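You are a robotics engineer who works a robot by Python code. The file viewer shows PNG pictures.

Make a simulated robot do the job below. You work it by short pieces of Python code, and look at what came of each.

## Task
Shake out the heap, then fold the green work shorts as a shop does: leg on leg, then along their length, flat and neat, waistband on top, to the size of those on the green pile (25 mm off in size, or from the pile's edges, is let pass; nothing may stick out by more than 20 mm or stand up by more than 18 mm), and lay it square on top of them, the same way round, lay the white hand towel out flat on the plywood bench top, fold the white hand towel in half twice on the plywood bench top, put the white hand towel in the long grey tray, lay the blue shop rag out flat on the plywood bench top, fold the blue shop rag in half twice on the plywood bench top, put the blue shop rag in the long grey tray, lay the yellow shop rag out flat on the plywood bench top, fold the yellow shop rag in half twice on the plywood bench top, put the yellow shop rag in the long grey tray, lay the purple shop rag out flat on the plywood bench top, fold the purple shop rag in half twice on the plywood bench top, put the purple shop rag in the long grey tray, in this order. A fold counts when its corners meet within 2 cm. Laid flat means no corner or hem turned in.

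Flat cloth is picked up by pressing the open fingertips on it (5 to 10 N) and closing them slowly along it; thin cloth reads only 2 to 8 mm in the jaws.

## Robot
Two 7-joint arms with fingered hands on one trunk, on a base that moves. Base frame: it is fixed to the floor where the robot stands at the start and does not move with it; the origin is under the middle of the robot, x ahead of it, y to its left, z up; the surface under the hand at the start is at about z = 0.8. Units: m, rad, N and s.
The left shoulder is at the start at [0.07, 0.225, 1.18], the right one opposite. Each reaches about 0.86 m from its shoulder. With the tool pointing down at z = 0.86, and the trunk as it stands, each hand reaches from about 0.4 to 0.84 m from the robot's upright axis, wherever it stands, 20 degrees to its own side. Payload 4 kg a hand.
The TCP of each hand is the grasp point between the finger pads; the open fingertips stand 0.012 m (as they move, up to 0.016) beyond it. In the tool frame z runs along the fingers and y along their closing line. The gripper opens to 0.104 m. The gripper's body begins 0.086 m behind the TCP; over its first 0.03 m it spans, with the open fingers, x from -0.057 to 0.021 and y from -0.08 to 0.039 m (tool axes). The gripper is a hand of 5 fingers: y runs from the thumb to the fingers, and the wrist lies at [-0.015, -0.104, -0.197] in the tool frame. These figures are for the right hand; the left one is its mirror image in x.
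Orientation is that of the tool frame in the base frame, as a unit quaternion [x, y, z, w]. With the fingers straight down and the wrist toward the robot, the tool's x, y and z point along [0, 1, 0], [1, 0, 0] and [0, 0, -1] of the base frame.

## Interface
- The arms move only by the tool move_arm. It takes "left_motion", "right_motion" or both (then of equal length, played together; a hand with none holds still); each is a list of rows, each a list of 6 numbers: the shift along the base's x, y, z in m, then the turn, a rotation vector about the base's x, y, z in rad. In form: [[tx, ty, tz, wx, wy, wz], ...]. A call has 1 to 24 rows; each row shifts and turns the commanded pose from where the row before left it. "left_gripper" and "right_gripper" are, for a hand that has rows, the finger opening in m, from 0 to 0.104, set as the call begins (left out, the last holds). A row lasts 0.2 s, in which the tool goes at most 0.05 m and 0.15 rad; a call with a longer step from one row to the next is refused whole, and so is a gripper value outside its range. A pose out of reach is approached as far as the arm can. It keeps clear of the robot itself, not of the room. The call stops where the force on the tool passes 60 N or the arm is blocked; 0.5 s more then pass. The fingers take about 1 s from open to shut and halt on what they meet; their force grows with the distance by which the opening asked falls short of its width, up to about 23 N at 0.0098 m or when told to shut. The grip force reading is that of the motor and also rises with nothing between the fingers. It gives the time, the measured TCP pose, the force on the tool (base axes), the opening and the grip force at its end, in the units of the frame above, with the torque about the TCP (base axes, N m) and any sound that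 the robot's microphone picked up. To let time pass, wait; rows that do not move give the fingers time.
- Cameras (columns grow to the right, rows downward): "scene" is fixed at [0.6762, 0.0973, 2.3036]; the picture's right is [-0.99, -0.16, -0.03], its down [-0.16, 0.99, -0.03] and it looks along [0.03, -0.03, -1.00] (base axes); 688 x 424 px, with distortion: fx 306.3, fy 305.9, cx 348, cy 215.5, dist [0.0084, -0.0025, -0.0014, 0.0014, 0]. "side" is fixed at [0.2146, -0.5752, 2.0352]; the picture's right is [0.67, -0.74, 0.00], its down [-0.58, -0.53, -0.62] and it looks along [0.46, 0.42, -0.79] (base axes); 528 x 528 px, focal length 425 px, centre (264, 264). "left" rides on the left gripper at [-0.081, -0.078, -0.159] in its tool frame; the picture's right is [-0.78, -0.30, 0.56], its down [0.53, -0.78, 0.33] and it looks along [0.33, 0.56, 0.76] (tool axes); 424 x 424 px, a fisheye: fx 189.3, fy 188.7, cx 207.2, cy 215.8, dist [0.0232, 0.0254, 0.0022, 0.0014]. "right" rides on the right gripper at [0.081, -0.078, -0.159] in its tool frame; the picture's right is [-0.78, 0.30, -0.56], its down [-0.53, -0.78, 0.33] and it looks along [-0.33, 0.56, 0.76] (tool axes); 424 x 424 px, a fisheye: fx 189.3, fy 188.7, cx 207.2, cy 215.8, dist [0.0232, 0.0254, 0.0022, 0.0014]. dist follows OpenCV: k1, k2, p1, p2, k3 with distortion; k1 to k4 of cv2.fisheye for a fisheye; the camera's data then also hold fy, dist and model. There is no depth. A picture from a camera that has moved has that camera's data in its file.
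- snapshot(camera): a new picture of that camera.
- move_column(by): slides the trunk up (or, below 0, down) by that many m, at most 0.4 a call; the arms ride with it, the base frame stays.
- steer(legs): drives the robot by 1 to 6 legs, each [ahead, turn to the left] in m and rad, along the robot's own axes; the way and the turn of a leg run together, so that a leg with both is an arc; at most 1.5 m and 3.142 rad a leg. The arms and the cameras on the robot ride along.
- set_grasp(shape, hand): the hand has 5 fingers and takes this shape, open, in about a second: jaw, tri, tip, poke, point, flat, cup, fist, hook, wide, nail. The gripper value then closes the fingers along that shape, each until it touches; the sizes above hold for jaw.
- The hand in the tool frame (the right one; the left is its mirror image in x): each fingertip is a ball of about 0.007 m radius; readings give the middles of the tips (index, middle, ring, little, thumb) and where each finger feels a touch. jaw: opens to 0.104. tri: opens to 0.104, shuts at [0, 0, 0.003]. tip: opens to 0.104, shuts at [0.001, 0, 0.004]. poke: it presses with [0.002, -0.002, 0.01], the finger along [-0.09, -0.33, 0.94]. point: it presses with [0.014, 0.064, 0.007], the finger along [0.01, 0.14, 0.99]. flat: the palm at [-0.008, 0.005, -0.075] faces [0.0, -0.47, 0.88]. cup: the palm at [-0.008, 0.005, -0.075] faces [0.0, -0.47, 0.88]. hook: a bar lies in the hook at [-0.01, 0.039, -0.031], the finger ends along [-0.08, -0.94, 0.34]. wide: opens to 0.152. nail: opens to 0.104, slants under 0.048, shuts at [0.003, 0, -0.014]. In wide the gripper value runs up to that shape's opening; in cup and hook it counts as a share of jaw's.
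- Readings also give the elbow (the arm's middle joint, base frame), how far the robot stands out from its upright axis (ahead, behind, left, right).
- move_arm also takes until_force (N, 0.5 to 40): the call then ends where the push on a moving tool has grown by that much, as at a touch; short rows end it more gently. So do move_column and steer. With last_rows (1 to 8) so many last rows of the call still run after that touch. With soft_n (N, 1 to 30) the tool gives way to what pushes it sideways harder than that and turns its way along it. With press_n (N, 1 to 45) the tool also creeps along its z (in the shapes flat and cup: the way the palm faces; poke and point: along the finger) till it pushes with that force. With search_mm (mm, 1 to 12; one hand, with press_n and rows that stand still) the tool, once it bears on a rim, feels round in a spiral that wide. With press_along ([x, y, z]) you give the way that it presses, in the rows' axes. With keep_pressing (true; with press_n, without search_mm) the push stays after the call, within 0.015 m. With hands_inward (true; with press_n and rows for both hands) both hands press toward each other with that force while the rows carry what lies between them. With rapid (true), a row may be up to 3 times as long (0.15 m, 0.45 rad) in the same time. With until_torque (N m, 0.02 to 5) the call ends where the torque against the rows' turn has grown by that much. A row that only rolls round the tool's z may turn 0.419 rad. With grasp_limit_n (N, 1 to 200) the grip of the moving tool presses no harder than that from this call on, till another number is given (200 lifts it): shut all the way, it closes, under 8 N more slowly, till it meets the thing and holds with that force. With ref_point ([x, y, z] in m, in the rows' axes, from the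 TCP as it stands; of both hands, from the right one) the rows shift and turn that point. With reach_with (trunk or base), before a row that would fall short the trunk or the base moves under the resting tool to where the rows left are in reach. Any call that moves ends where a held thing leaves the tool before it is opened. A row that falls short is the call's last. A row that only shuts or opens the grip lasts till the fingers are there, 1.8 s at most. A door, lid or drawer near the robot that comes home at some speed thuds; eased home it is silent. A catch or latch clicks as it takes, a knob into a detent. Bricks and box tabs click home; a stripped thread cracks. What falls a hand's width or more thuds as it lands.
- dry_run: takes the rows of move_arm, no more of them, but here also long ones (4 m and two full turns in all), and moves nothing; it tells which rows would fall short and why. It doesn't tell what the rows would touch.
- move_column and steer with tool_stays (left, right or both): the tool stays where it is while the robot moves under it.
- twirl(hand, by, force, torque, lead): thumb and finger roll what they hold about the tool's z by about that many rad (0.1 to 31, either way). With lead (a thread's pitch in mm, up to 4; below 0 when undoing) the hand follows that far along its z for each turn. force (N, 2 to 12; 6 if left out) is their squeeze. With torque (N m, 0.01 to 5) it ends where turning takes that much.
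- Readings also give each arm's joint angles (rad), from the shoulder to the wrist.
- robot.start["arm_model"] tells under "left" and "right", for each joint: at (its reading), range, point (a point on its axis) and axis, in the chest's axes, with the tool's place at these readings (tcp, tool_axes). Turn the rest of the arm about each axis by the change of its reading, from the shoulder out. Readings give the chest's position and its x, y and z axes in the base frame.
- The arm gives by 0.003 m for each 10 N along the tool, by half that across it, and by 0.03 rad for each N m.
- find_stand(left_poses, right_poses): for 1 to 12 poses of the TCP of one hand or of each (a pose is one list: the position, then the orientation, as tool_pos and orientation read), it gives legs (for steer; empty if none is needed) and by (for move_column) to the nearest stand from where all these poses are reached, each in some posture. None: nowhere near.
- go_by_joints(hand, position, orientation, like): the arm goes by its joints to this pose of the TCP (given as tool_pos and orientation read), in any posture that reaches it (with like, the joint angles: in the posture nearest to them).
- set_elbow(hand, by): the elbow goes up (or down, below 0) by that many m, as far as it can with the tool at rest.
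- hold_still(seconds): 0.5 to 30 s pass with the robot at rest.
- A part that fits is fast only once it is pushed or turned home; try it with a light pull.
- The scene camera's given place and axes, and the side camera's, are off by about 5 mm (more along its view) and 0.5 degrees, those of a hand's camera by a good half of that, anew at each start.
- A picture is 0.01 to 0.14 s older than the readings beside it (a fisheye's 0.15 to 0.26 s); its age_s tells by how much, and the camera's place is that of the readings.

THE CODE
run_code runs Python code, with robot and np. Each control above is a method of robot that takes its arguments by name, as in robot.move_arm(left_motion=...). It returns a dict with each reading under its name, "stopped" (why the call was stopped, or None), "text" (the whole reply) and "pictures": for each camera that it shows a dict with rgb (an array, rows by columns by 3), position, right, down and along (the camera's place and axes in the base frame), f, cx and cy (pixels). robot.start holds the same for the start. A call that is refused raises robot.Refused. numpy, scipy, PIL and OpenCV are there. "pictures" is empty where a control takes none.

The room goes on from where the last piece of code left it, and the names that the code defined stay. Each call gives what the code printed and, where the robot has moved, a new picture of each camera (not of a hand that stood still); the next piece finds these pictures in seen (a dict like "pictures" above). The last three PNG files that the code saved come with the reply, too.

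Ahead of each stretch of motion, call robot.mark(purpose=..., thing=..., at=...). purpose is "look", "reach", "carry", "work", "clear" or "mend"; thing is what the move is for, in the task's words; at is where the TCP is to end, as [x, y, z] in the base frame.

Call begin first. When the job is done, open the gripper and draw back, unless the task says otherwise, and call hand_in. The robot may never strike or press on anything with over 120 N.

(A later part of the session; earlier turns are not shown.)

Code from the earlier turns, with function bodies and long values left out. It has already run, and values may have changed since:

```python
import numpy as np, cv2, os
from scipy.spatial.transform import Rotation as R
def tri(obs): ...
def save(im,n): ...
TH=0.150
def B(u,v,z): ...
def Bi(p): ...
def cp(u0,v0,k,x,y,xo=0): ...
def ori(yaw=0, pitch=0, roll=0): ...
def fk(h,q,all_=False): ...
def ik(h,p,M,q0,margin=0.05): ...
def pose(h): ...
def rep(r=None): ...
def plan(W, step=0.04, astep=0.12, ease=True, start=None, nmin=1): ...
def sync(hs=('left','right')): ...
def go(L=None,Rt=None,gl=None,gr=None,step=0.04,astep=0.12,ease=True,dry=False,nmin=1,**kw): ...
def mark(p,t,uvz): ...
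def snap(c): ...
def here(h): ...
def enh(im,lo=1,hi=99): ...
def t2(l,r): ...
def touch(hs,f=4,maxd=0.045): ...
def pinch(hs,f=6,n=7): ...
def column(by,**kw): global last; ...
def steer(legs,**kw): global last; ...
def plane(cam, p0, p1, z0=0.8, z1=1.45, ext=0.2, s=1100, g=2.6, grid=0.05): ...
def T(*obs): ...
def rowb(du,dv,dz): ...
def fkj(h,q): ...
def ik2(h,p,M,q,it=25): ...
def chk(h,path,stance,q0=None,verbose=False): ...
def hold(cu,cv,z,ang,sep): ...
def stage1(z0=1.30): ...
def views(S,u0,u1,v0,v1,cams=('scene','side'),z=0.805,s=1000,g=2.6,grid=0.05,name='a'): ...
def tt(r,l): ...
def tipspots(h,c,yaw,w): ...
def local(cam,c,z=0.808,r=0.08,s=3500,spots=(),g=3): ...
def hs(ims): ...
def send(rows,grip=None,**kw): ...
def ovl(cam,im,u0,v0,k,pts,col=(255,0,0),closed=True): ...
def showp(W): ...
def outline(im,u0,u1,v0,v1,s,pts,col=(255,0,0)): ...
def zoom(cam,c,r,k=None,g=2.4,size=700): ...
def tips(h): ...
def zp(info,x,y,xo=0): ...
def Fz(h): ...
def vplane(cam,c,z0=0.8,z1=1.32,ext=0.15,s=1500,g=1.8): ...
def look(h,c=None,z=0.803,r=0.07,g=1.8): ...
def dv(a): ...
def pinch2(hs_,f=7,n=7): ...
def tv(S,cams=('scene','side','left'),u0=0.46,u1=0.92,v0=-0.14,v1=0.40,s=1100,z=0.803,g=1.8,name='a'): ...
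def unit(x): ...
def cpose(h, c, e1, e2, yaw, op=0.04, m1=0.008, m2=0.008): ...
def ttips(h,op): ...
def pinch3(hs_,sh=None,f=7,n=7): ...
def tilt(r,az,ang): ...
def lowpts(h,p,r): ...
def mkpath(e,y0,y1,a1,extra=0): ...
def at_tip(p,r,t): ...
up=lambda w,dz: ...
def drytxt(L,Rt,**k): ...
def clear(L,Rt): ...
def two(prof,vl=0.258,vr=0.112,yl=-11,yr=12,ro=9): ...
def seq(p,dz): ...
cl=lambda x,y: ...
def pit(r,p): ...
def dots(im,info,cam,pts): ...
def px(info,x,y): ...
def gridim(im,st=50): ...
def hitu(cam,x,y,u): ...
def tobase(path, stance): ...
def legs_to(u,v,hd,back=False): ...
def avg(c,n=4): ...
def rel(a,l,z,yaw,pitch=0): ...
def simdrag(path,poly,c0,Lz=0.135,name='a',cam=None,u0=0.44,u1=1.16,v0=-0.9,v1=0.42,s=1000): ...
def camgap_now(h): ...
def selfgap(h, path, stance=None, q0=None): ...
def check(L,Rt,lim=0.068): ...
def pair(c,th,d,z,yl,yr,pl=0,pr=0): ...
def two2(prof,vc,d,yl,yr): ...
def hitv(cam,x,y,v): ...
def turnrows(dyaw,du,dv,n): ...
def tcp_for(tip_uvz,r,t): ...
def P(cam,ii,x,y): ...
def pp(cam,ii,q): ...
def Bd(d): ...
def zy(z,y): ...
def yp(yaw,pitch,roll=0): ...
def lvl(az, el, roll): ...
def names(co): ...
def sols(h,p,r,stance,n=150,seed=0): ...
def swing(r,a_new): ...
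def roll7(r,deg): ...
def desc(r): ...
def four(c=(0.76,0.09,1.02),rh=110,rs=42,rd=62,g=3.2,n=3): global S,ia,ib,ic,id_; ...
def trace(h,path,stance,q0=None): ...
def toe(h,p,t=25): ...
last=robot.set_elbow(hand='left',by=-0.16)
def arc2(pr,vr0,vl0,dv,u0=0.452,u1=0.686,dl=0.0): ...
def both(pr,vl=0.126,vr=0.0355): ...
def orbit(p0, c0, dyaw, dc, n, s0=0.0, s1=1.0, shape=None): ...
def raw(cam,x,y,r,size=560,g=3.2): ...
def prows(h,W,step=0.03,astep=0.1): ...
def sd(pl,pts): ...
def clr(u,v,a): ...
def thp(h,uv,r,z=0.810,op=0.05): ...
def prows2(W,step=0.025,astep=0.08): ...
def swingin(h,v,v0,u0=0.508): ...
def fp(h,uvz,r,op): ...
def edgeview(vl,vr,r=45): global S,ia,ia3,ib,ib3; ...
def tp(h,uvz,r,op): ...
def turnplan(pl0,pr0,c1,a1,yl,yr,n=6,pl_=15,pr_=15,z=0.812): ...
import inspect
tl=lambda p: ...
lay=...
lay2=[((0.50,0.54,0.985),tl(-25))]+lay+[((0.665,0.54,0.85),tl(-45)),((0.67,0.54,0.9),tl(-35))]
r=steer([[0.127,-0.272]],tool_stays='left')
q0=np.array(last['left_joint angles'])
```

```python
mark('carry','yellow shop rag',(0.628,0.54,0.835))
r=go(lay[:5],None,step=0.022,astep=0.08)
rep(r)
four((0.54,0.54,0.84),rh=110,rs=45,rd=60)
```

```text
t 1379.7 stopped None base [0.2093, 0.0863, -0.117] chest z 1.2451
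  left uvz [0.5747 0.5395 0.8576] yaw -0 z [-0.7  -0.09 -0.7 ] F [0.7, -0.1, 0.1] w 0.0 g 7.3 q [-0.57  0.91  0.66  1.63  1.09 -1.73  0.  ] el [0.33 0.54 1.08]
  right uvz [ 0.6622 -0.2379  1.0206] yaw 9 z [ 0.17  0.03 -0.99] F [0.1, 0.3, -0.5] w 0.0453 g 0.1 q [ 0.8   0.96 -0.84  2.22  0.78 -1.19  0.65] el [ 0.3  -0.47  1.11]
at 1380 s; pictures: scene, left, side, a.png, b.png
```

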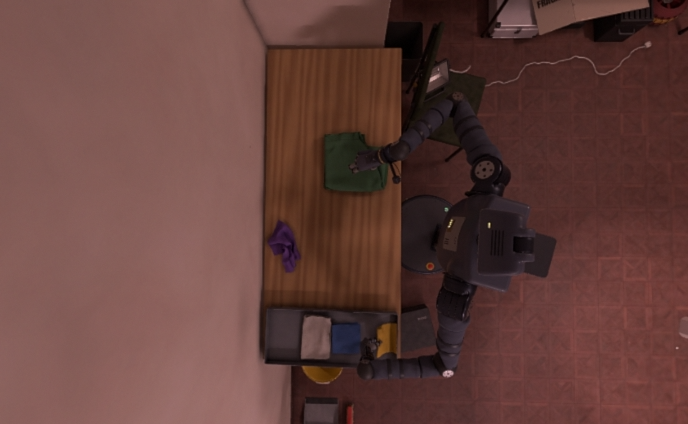

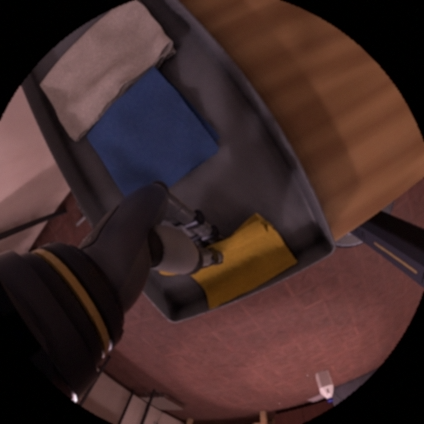

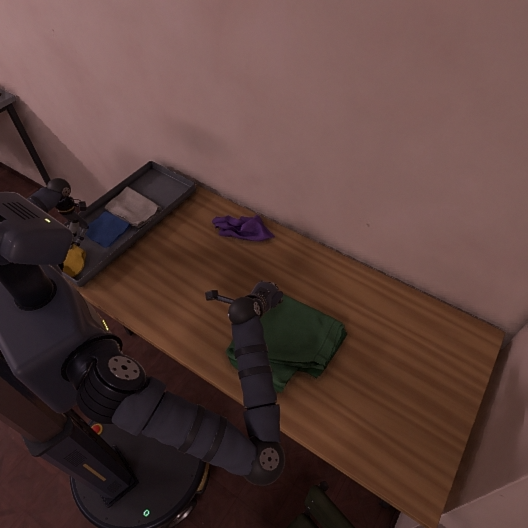

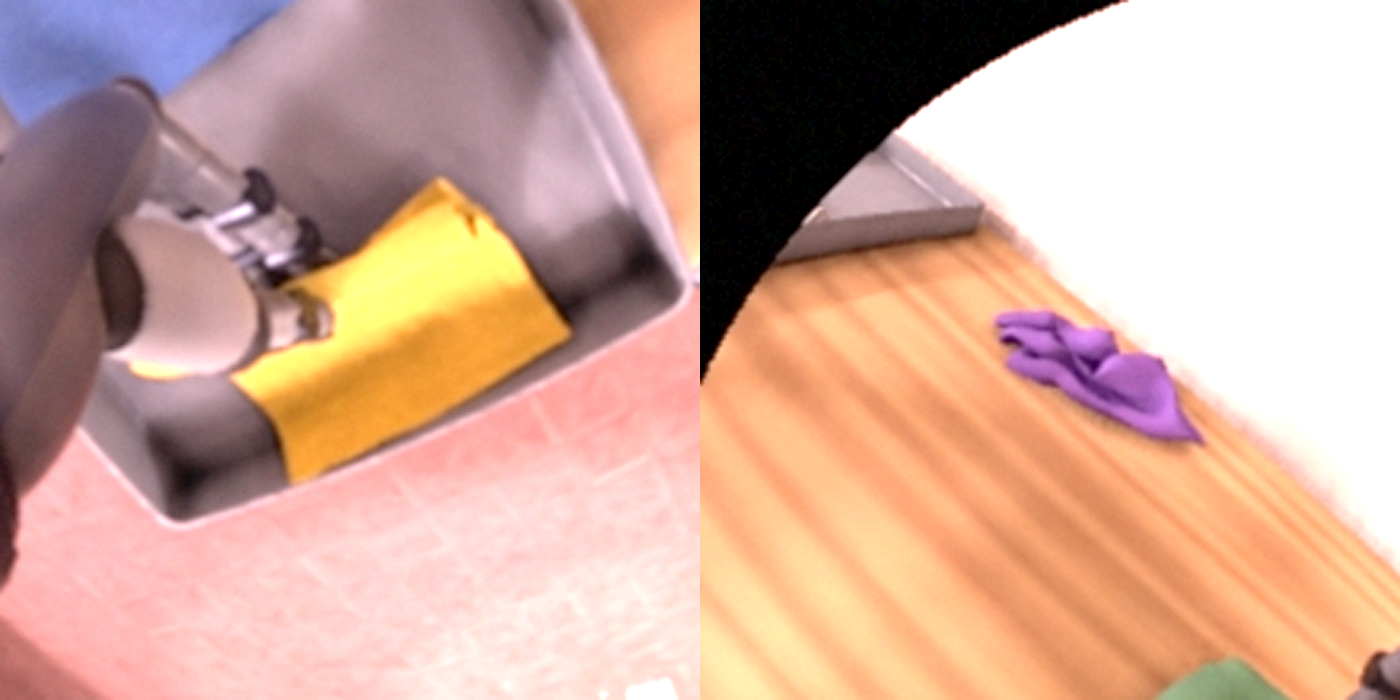

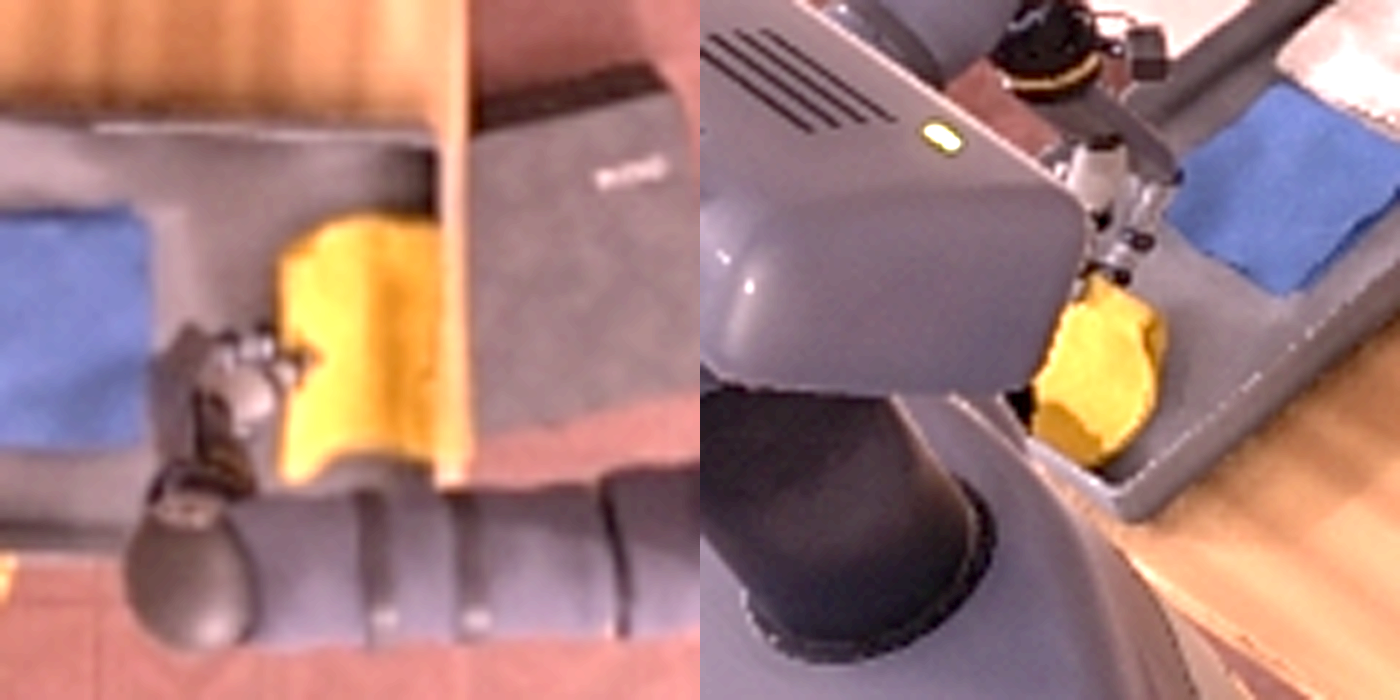

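```python
r=go(lay[5:],None,step=0.018,astep=0.08)
rep(r); print(tips('left')[[0,1,4]])
four((0.58,0.54,0.82),rh=110,rs=40,rd=55)
```

```text
t 1381.5 stopped None base [0.2093, 0.0863, -0.117] chest z 1.2451
  left uvz [0.6258 0.5395 0.8354] yaw -0 z [-0.7  -0.09 -0.71] F [0.4, 0.2, -0.6] w 0.0 g 7.7 q [-0.32  0.99  0.4   1.43  1.09 -1.66 -0.01] el [0.38 0.53 1.08]
  right uvz [ 0.6622 -0.2378  1.0207] yaw 9 z [ 0.17  0.03 -0.99] F [0.9, -0.4, 0.6] w 0.0453 g 0.0 q [ 0.8   0.96 -0.84  2.22  0.78 -1.19  0.65] el [ 0.3  -0.47  1.11]
[[0.62558403 0.52909476 0.83083542]
 [0.62523322 0.54674638 0.82777154]
 [0.61431484 0.53996516 0.839205  ]]
at 1381 s; pictures: scene, left, side, a.png, b.png
```

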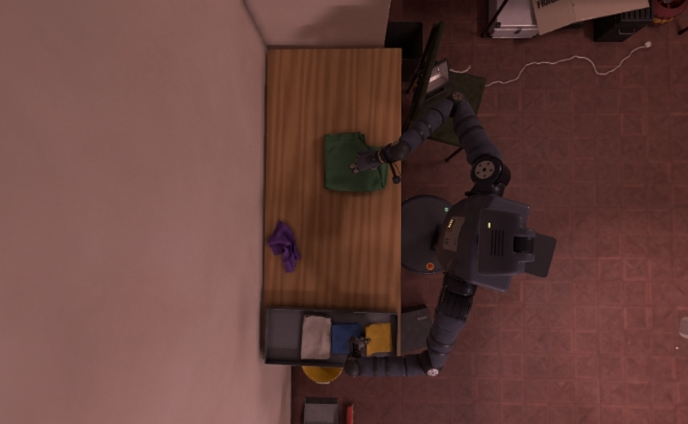

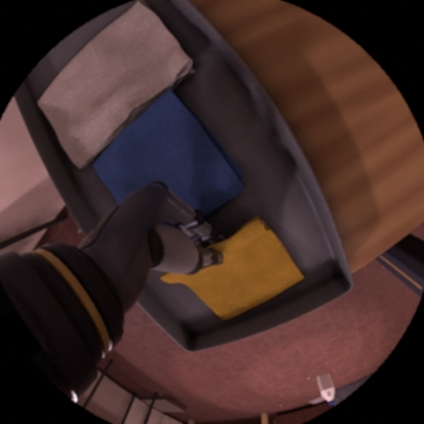

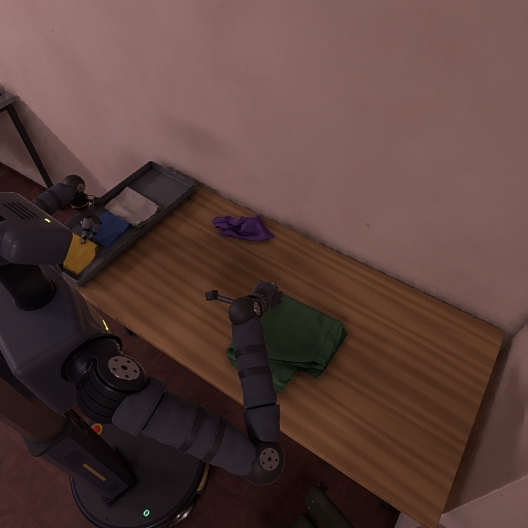

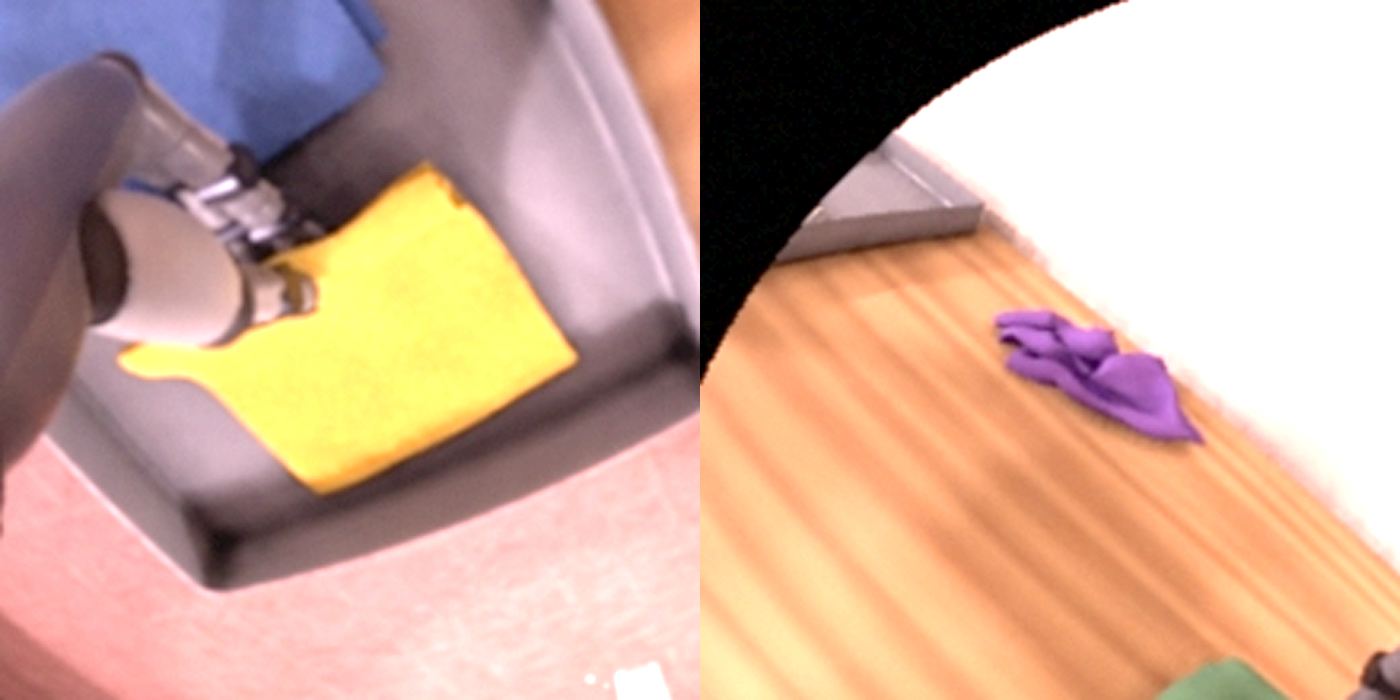

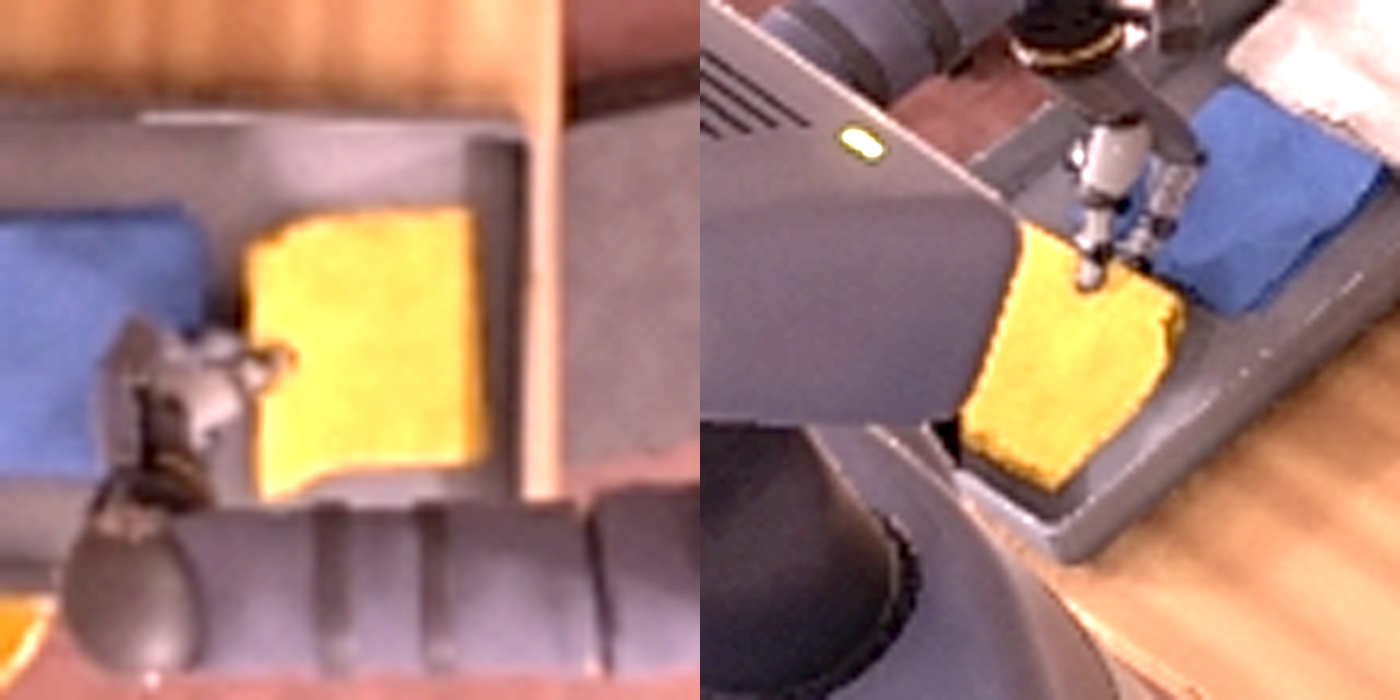

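```python
mark('clear','yellow shop rag',(0.70,0.54,0.91))
r=send({'left':[rowb(0.001,0,0)]*4},{'left':0.026})
r=go([((0.646,0.54,0.842),tl(-45)),((0.668,0.54,0.857),tl(-43)),((0.695,0.54,0.905),tl(-32))],None,step=0.018,astep=0.08)
rep(r)
four((0.6,0.54,0.82),rh=110,rs=40,rd=55,g=2.4)
```

```text
t 1384.4 stopped None base [0.2093, 0.0863, -0.117] chest z 1.2451
  left uvz [0.6952 0.5388 0.9042] yaw 0 z [-0.53 -0.09 -0.85] F [-0.5, -0.7, -0.3] w 0.0258 g 0.1 q [-0.24  1.04  0.5   1.49  1.1  -1.64  0.  ] el [0.4  0.54 1.09]
  right uvz [ 0.6622 -0.2379  1.0206] yaw 9 z [ 0.17  0.03 -0.99] F [-0.6, -0.7, -0.2] w 0.0453 g 0.3 q [ 0.8   0.96 -0.84  2.22  0.78 -1.19  0.65] el [ 0.3  -0.47  1.11]
at 1384 s; pictures: scene, left, side, a.png, b.png
```

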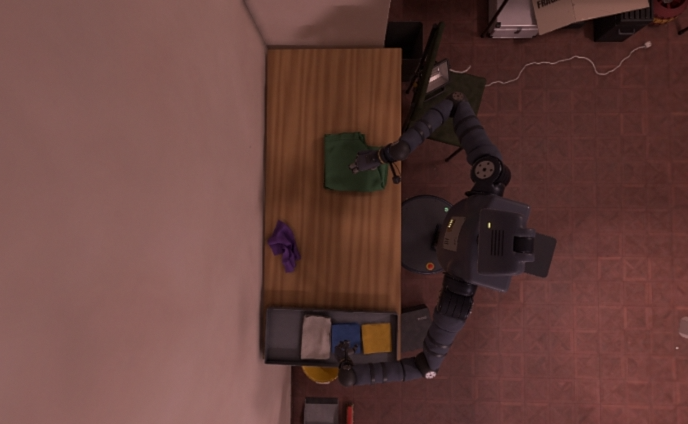

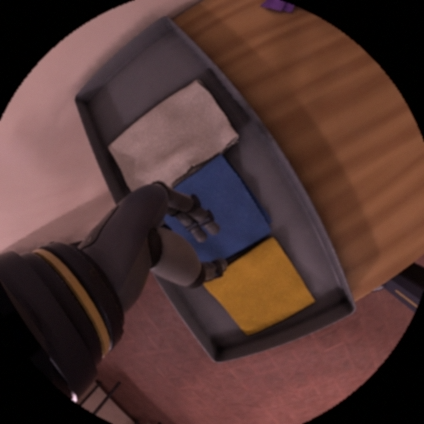

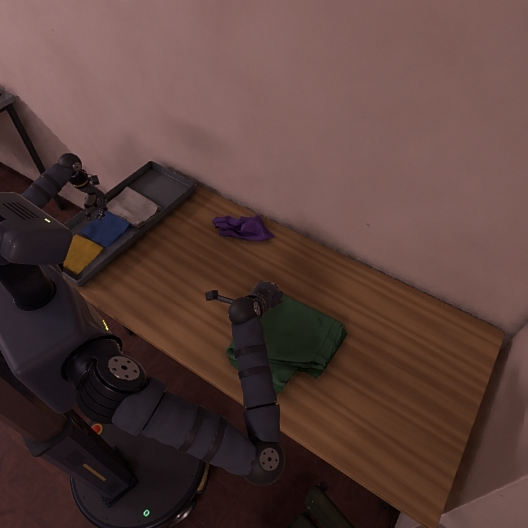

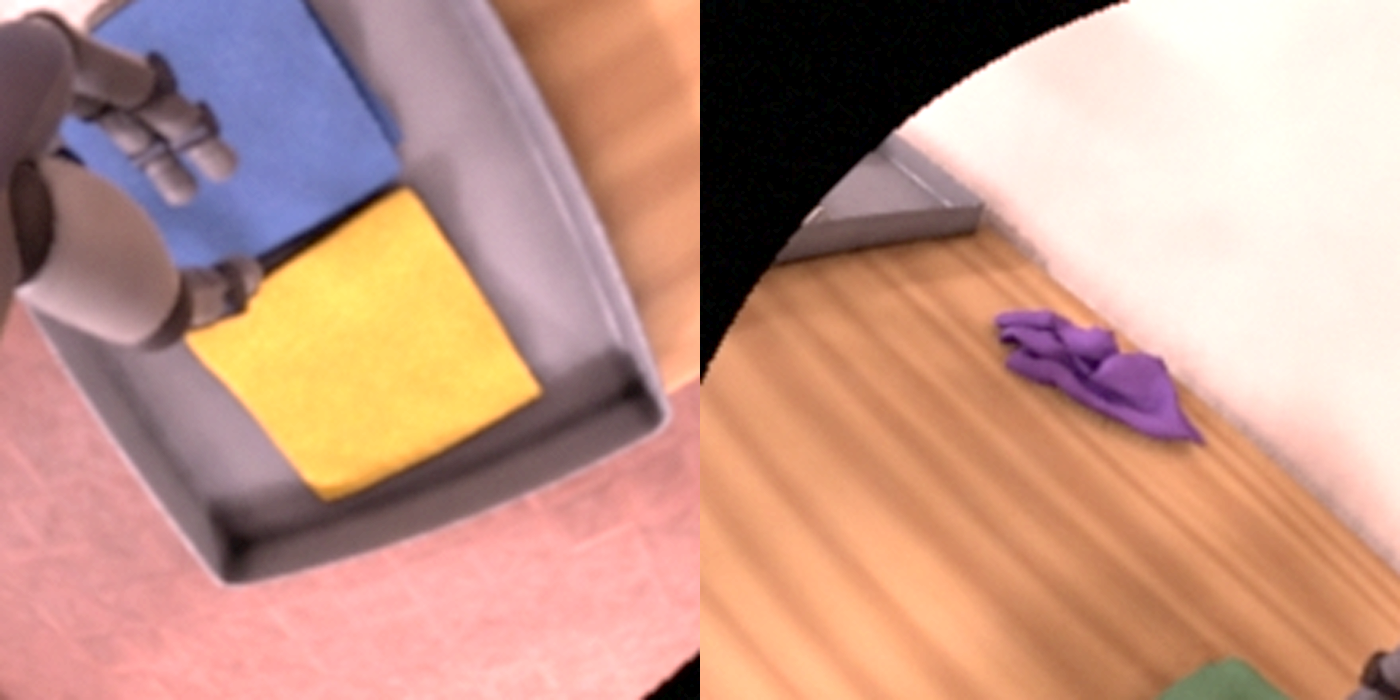

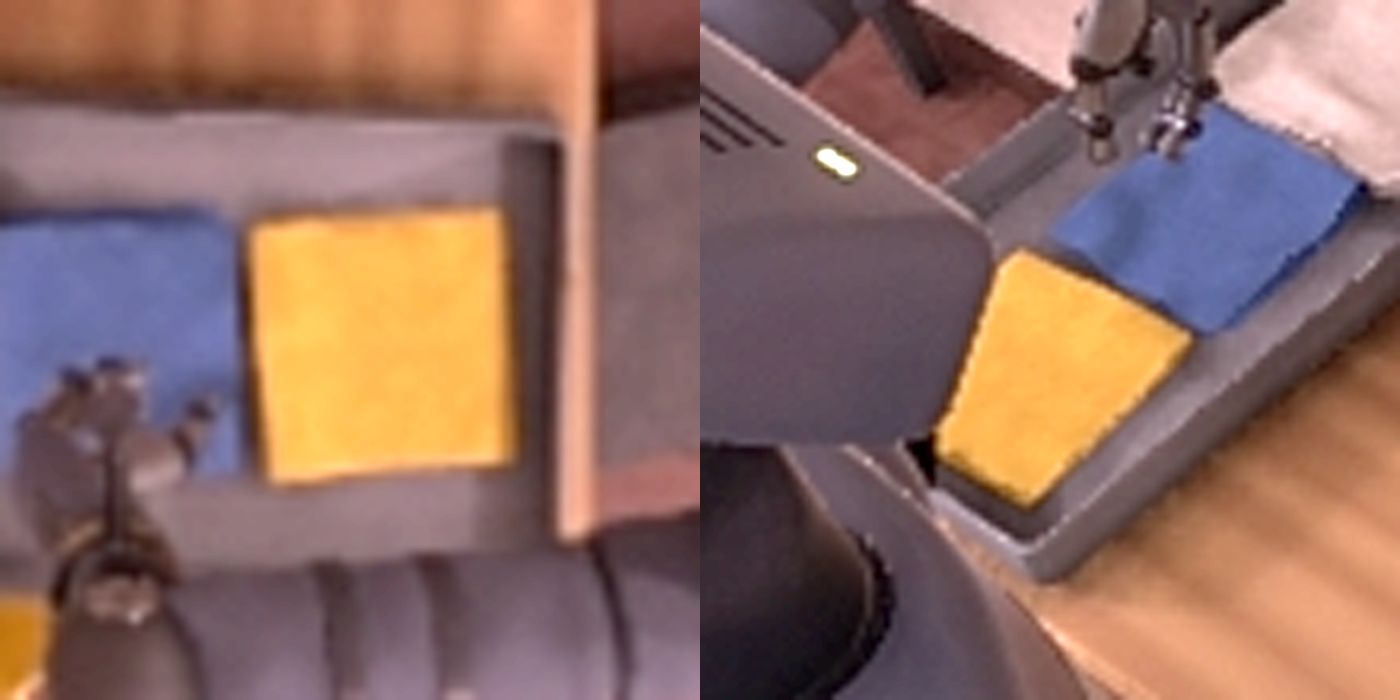

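```python
S=avg(('scene','side','left','right')) if False else {c:robot.snapshot(camera=c)['pictures'][c] for c in ['scene','side','left','right']}
tv(S,('scene','left'),0.46,1.14,0.38,0.72,s=1500,z=0.812,g=2.4,name='a')
```

```text
at 1384 s; pictures: a.png
```

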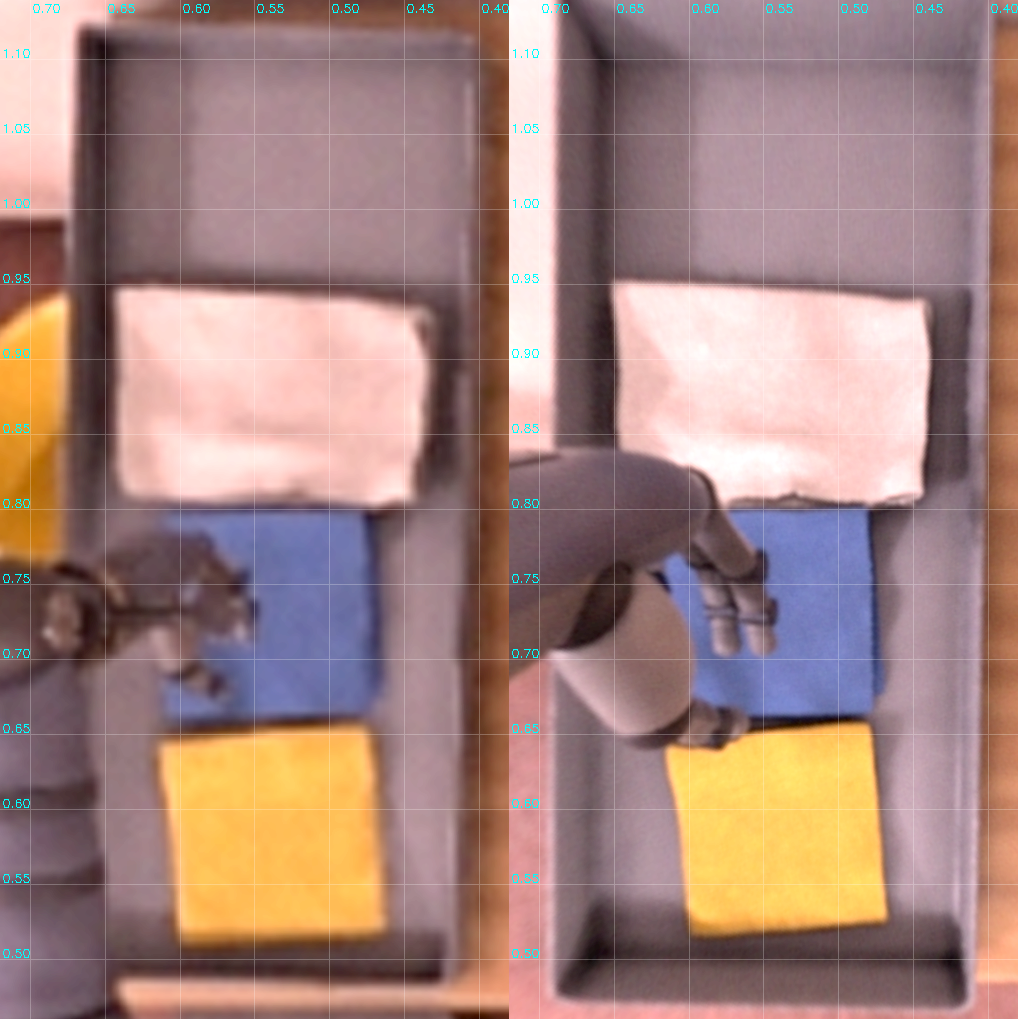

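```python
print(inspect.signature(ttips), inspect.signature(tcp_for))
print(np.round(ttips('left',0.09),4))
Rbm=R.from_rotvec([0,0,TH])
def lean(yaw,pitch,ln):
    # lean: tool z tips forward (+u) by ln degrees about bench v axis
    return R.from_rotvec(Rbm.apply([0,-np.radians(ln),0]))*ori(yaw,pitch)
def tipsat(h,uvz,r,op):
    t=np.array(ttips(h,op))
    return np.array([Bi(B(*uvz)+r.apply(x)) for x in t])
for yaw,ln in [(80,25),(75,30),(65,30)]:
  for p in (-12,-8,-4,0):
    r_=lean(yaw,p,ln)
    t=tipsat('left',(0.91,0.54,0.82),r_,0.09)
    print(yaw,ln,p,np.round(t[:,2],4), 'wrist',np.round(Bi(B(0.91,0.54,0.82)+r_.apply([0.015,-0.104,-0.197])),3))
```

```text
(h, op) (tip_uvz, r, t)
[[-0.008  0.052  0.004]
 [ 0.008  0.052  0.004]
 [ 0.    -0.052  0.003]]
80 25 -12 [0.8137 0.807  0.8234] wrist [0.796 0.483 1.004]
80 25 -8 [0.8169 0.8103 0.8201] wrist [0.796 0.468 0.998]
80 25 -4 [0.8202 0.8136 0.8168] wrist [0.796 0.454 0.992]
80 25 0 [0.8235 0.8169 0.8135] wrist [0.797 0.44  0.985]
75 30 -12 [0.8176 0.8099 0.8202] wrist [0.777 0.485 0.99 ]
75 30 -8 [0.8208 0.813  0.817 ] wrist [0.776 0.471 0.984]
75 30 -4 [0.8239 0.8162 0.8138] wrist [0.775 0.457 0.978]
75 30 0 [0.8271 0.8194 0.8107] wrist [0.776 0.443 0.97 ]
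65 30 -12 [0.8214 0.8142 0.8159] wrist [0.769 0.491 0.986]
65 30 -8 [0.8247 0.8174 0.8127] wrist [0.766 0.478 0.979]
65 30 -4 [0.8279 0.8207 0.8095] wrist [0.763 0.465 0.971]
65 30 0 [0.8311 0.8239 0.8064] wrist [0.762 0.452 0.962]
at 1384 s; pictures: none, as the robot has not moved
```

```python
from scipy.optimize import brentq
def lev(h,yaw,ln,op):
    f=lambda p: (lambda t: min(t[0,2],t[1,2])-t[2,2])(tipsat(h,(0.9,0.5,0.82),lean(yaw,p,ln),op))
    p=brentq(f,-25,25); return lean(yaw,p,ln)
q0=np.array(last['left_joint angles'])
for yaw,ln in [(82,22),(80,30),(72,25)]:
    r_=lev('left',yaw,ln,0.095)
    t=tipsat('left',(0.91,0.54,0.825),r_,0.095)
    print(yaw,ln,np.round(t,3).tolist())
    path=[((0.78,0.54,0.93),toe('left',-10,5)),((0.87,0.54,0.92),lean(yaw/2,0,ln)),((0.915,0.54,0.86),r_),((0.915,0.54,0.825),r_),((0.99,0.538,0.825),r_),((1.058,0.536,0.825),r_),((1.055,0.536,0.87),r_),((0.765,0.54,0.86),r_),((0.765,0.54,0.82),r_),((0.62,0.54,0.82),r_)]
    for cz in (1.17,1.12):
        print('  ',cz,chk('left',path,(0.22,0.054,-15.3,cz),q0=q0))
```

```text
82 22 [[0.926, 0.593, 0.826], [0.912, 0.595, 0.82], [0.904, 0.486, 0.82]]
   1.17 e0.000/0.000 x0.49 m0.54 | e0.000/0.000 x0.44 m0.78 | e0.000/0.000 x0.52 m0.56 | e0.000/0.000 x0.53 m0.64 | e0.000/0.000 x0.60 m0.82 | e0.016/0.016 x0.64 m0.29 | e0.005/0.005 x0.64 m0.09 | e0.000/0.000 x0.39 m0.41 | e0.000/0.000 x0.41 m0.52 | e0.000/0.000 x0.31 m0.26
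   1.12 e0.000/0.000 x0.49 m0.48 | e0.000/0.000 x0.44 m0.74 | e0.000/0.000 x0.51 m0.46 | e0.000/0.000 x0.52 m0.54 | e0.000/0.000 x0.59 m0.70 | e0.006/0.006 x0.64 m0.04 | e0.000/0.000 x0.64 m0.23 | e0.000/0.000 x0.38 m0.33 | e0.000/0.000 x0.39 m0.42 | e0.000/0.000 x0.29 m0.17
80 30 [[0.928, 0.592, 0.828], [0.915, 0.595, 0.82], [0.902, 0.486, 0.82]]
   1.17 e0.000/0.000 x0.49 m0.54 | e0.000/0.000 x0.44 m0.74 | e0.000/0.000 x0.51 m0.72 | e0.000/0.000 x0.52 m0.81 | e0.000/0.000 x0.58 m0.91 | e0.000/0.000 x0.64 m0.09 | e0.000/0.000 x0.63 m0.51 | e0.000/0.000 x0.38 m0.52 | e0.000/0.000 x0.40 m0.59 | e0.000/0.000 x0.31 m0.26
   1.12 e0.000/0.000 x0.49 m0.48 | e0.000/0.000 x0.42 m0.69 | e0.000/0.000 x0.49 m0.58 | e0.000/0.000 x0.50 m0.66 | e0.000/0.000 x0.57 m0.81 | e0.000/0.000 x0.63 m0.48 | e0.000/0.000 x0.62 m0.63 | e0.000/0.000 x0.36 m0.45 | e0.000/0.000 x0.38 m0.51 | e0.000/0.000 x0.28 m0.16
72 25 [[0.936, 0.589, 0.827], [0.922, 0.594, 0.82], [0.894, 0.488, 0.82]]
   1.17 e0.000/0.000 x0.49 m0.54 | e0.000/0.000 x0.44 m0.77 | e0.000/0.000 x0.51 m0.69 | e0.000/0.000 x0.52 m0.78 | e0.000/0.000 x0.59 m0.92 | e0.005/0.005 x0.64 m0.07 | e0.000/0.000 x0.63 m0.39 | e0.000/0.000 x0.39 m0.55 | e0.000/0.000 x0.41 m0.61 | e0.000/0.000 x0.32 m0.28
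   1.12 e0.000/0.000 x0.49 m0.48 | e0.000/0.000 x0.43 m0.73 | e0.000/0.000 x0.50 m0.60 | e0.000/0.000 x0.51 m0.68 | e0.000/0.000 x0.57 m0.81 | e0.000/0.000 x0.64 m0.35 | e0.000/0.000 x0.63 m0.53 | e0.000/0.000 x0.37 m0.48 | e0.000/0.000 x0.39 m0.54 | e0.000/0.000 x0.29 m0.18
at 1384 s; pictures: none, as the robot has not moved
```

```python
ims=[]
for c,r_ in (('scene',32),('side',45),('right',48)):
    im,inf=zoom(c,(1.04,0.09,0.815),r_,g=2.8,size=640); ims.append(im); globals()['ip_'+c]=inf
save(hs(ims),'a') if True else None
```

```text
Traceback (most recent call last):
  File "code535", line 3, in <module>
    im,inf=zoom(c,(1.04,0.09,0.815),r_,g=2.8,size=640); ims.append(im); globals()['ip_'+c]=inf
           ~~~~^^^^^^^^^^^^^^^^^^^^^^^^^^^^^^^^^^^^^^^
  File "code102", line 2, in zoom
    uv=proj(cam,B(*c)[None])[0];u,v=int(round(uv[0])),int(round(uv[1]))
       ~~~~^^^^^^^^^^^^^^^^^
  File "code2", line 4, in proj
    d=P-cam['position']
        ~~~^^^^^^^^^^^^
TypeError: string indices must be integers, not 'str'
at 1384 s; pictures: none, as the robot has not moved
```

```python
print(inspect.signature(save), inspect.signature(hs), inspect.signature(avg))
S=avg(('scene','side','right'),4)
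ims=[]
for c,r_ in (('scene',32),('side',40),('right',42)):
    im,inf=zoom(S[c],(1.04,0.09,0.815),r_,g=2.8,size=640); ims.append(im); globals()['ip_'+c]=inf
save(hs(*ims),'a')
tv(S,('scene','side'),0.9,1.16,-0.08,0.28,s=2200,z=0.81,g=2.8,name='b')
```

```text
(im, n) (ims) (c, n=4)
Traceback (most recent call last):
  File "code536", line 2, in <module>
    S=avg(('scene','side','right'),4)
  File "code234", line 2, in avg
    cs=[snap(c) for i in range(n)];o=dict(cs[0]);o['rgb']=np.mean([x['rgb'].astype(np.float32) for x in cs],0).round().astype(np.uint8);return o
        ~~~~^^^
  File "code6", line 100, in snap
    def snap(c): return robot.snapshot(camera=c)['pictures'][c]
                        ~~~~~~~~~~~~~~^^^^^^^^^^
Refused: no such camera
at 1384 s; pictures: none, as the robot has not moved
```

```python
def shots(cs=('scene','side','left','right'),n=4):
    global S
    S={c:avg(c,n) for c in cs}
    return S
shots()
ims=[]
for c,r_ in (('scene',32),('side',40),('right',42)):
    im,inf=zoom(S[c],(1.04,0.09,0.815),r_,g=2.8,size=640); ims.append(im); globals()['ip_'+c]=inf
save(hs(ims),'a')
tv(S,('scene','side'),0.9,1.16,-0.08,0.28,s=2200,z=0.81,g=2.8,name='b')
```

```text
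at 1384 s; pictures: a.png, b.png
```

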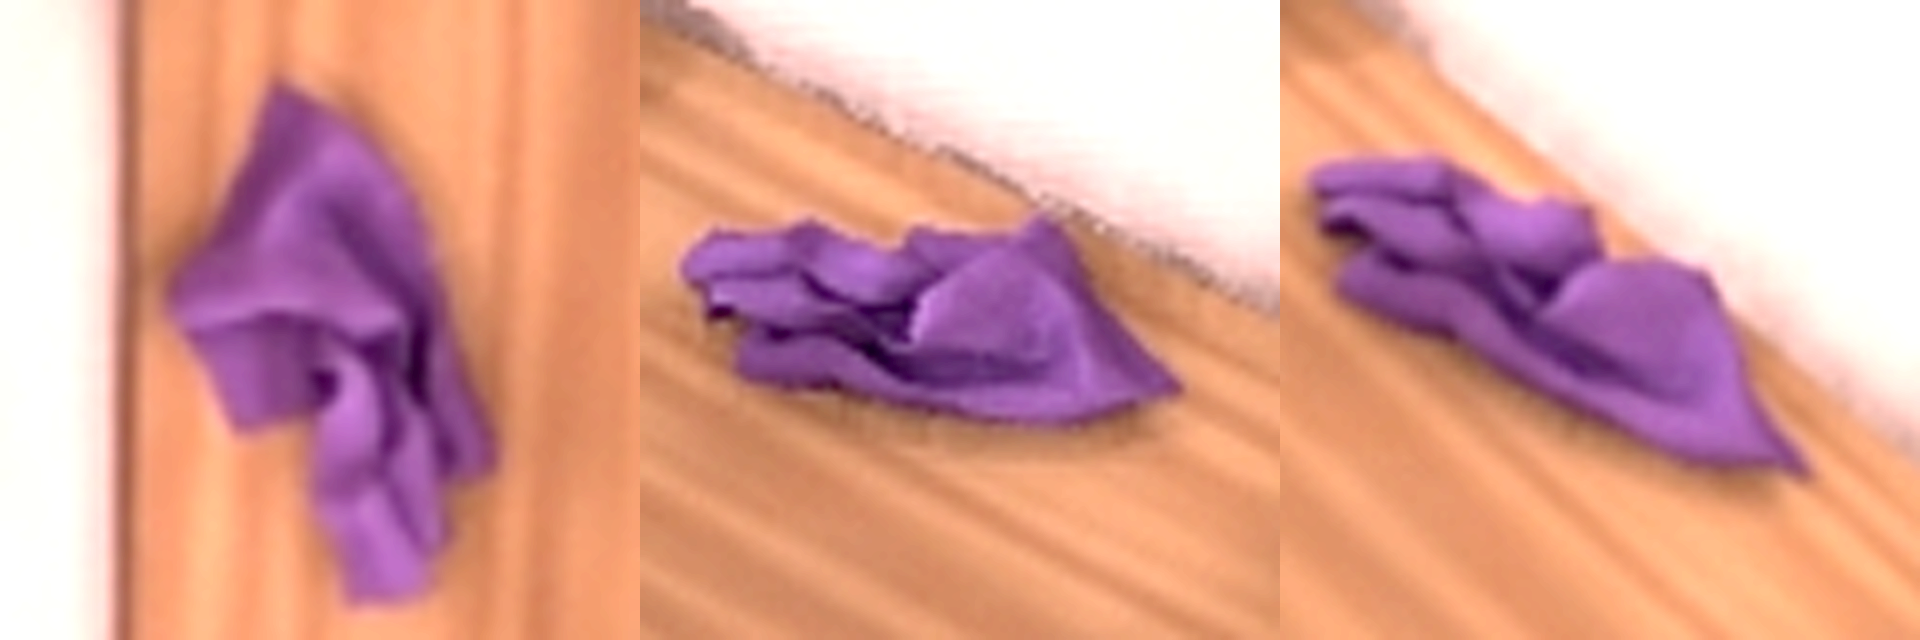

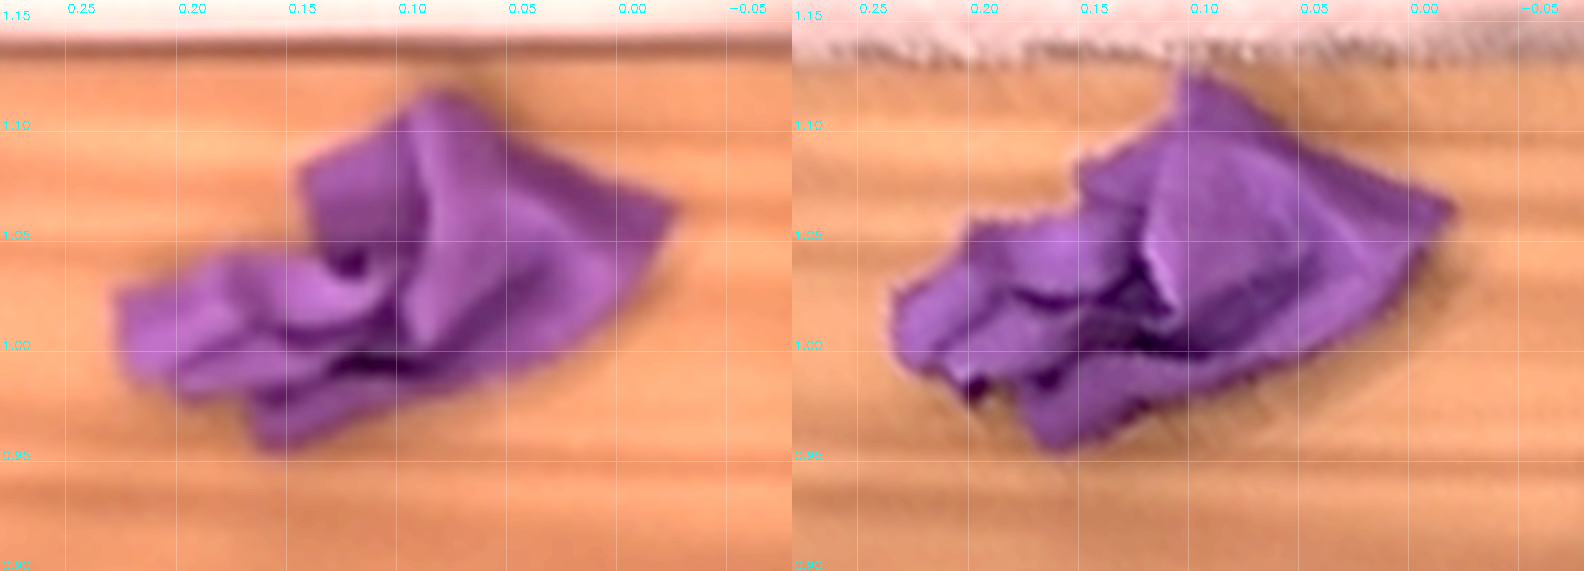

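```python
rT=lev('left',78,30,0.095)
print(np.round(tipsat('left',(0.912,0.541,0.825),rT,0.095),3))
L=[((0.78,0.54,0.96),toe('left',-5,5)),((0.86,0.54,0.99),lean(40,0,20)),((0.912,0.541,0.99),rT)]
Rt=[((0.72,-0.18,1.04),ori(12,14)),((0.80,-0.10,1.06),ori(16,20)),((0.86,-0.04,1.06),ori(20,25))]
ok=check(L,Rt); print(ok)
if ok:
    mark('reach','white hand towel',(0.912,0.541,0.87))
    r=go(L,Rt,gl=0.095,gr=0.05,step=0.04,astep=0.13)
    r=column(-0.12); sync(); rep(r)
    four((0.9,0.54,0.82),rh=120,rs=45,rd=60,g=2.2)
```

```text
[[0.932 0.592 0.828]
 [0.919 0.596 0.82 ]
 [0.902 0.488 0.82 ]]
every row is in reach | left cam/forearm [0.107, 0.107, 0.107] | right cam/forearm [0.107, 0.107, 0.107] | hands 0.415
True
t 1390.5 stopped the arm was blocked (left forearm on something outside, left, 0.84 m up); the commanded pose is now the measured one base [0.2093, 0.0863, -0.117] chest z 1.1325
  left uvz [0.9113 0.5399 0.871 ] yaw 78 z [ 0.49 -0.07 -0.87] F [0.1, 0.4, -0.5] w 0.0956 g 0.0 q [ 0.38  0.59  0.4   1.53 -0.08 -1.4   1.27] el [0.51 0.41 0.89]
  right uvz [ 0.8595 -0.0396  0.9412] yaw 20 z [ 0.39  0.14 -0.91] F [-0.1, -0.7, 0.6] w 0.0501 g 0.0 q [ 1.04  0.24 -1.02  1.58  0.51 -0.97  0.55] el [ 0.49 -0.32  0.98]
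at 1390 s; pictures: scene, right, left, side, a.png, b.png
```

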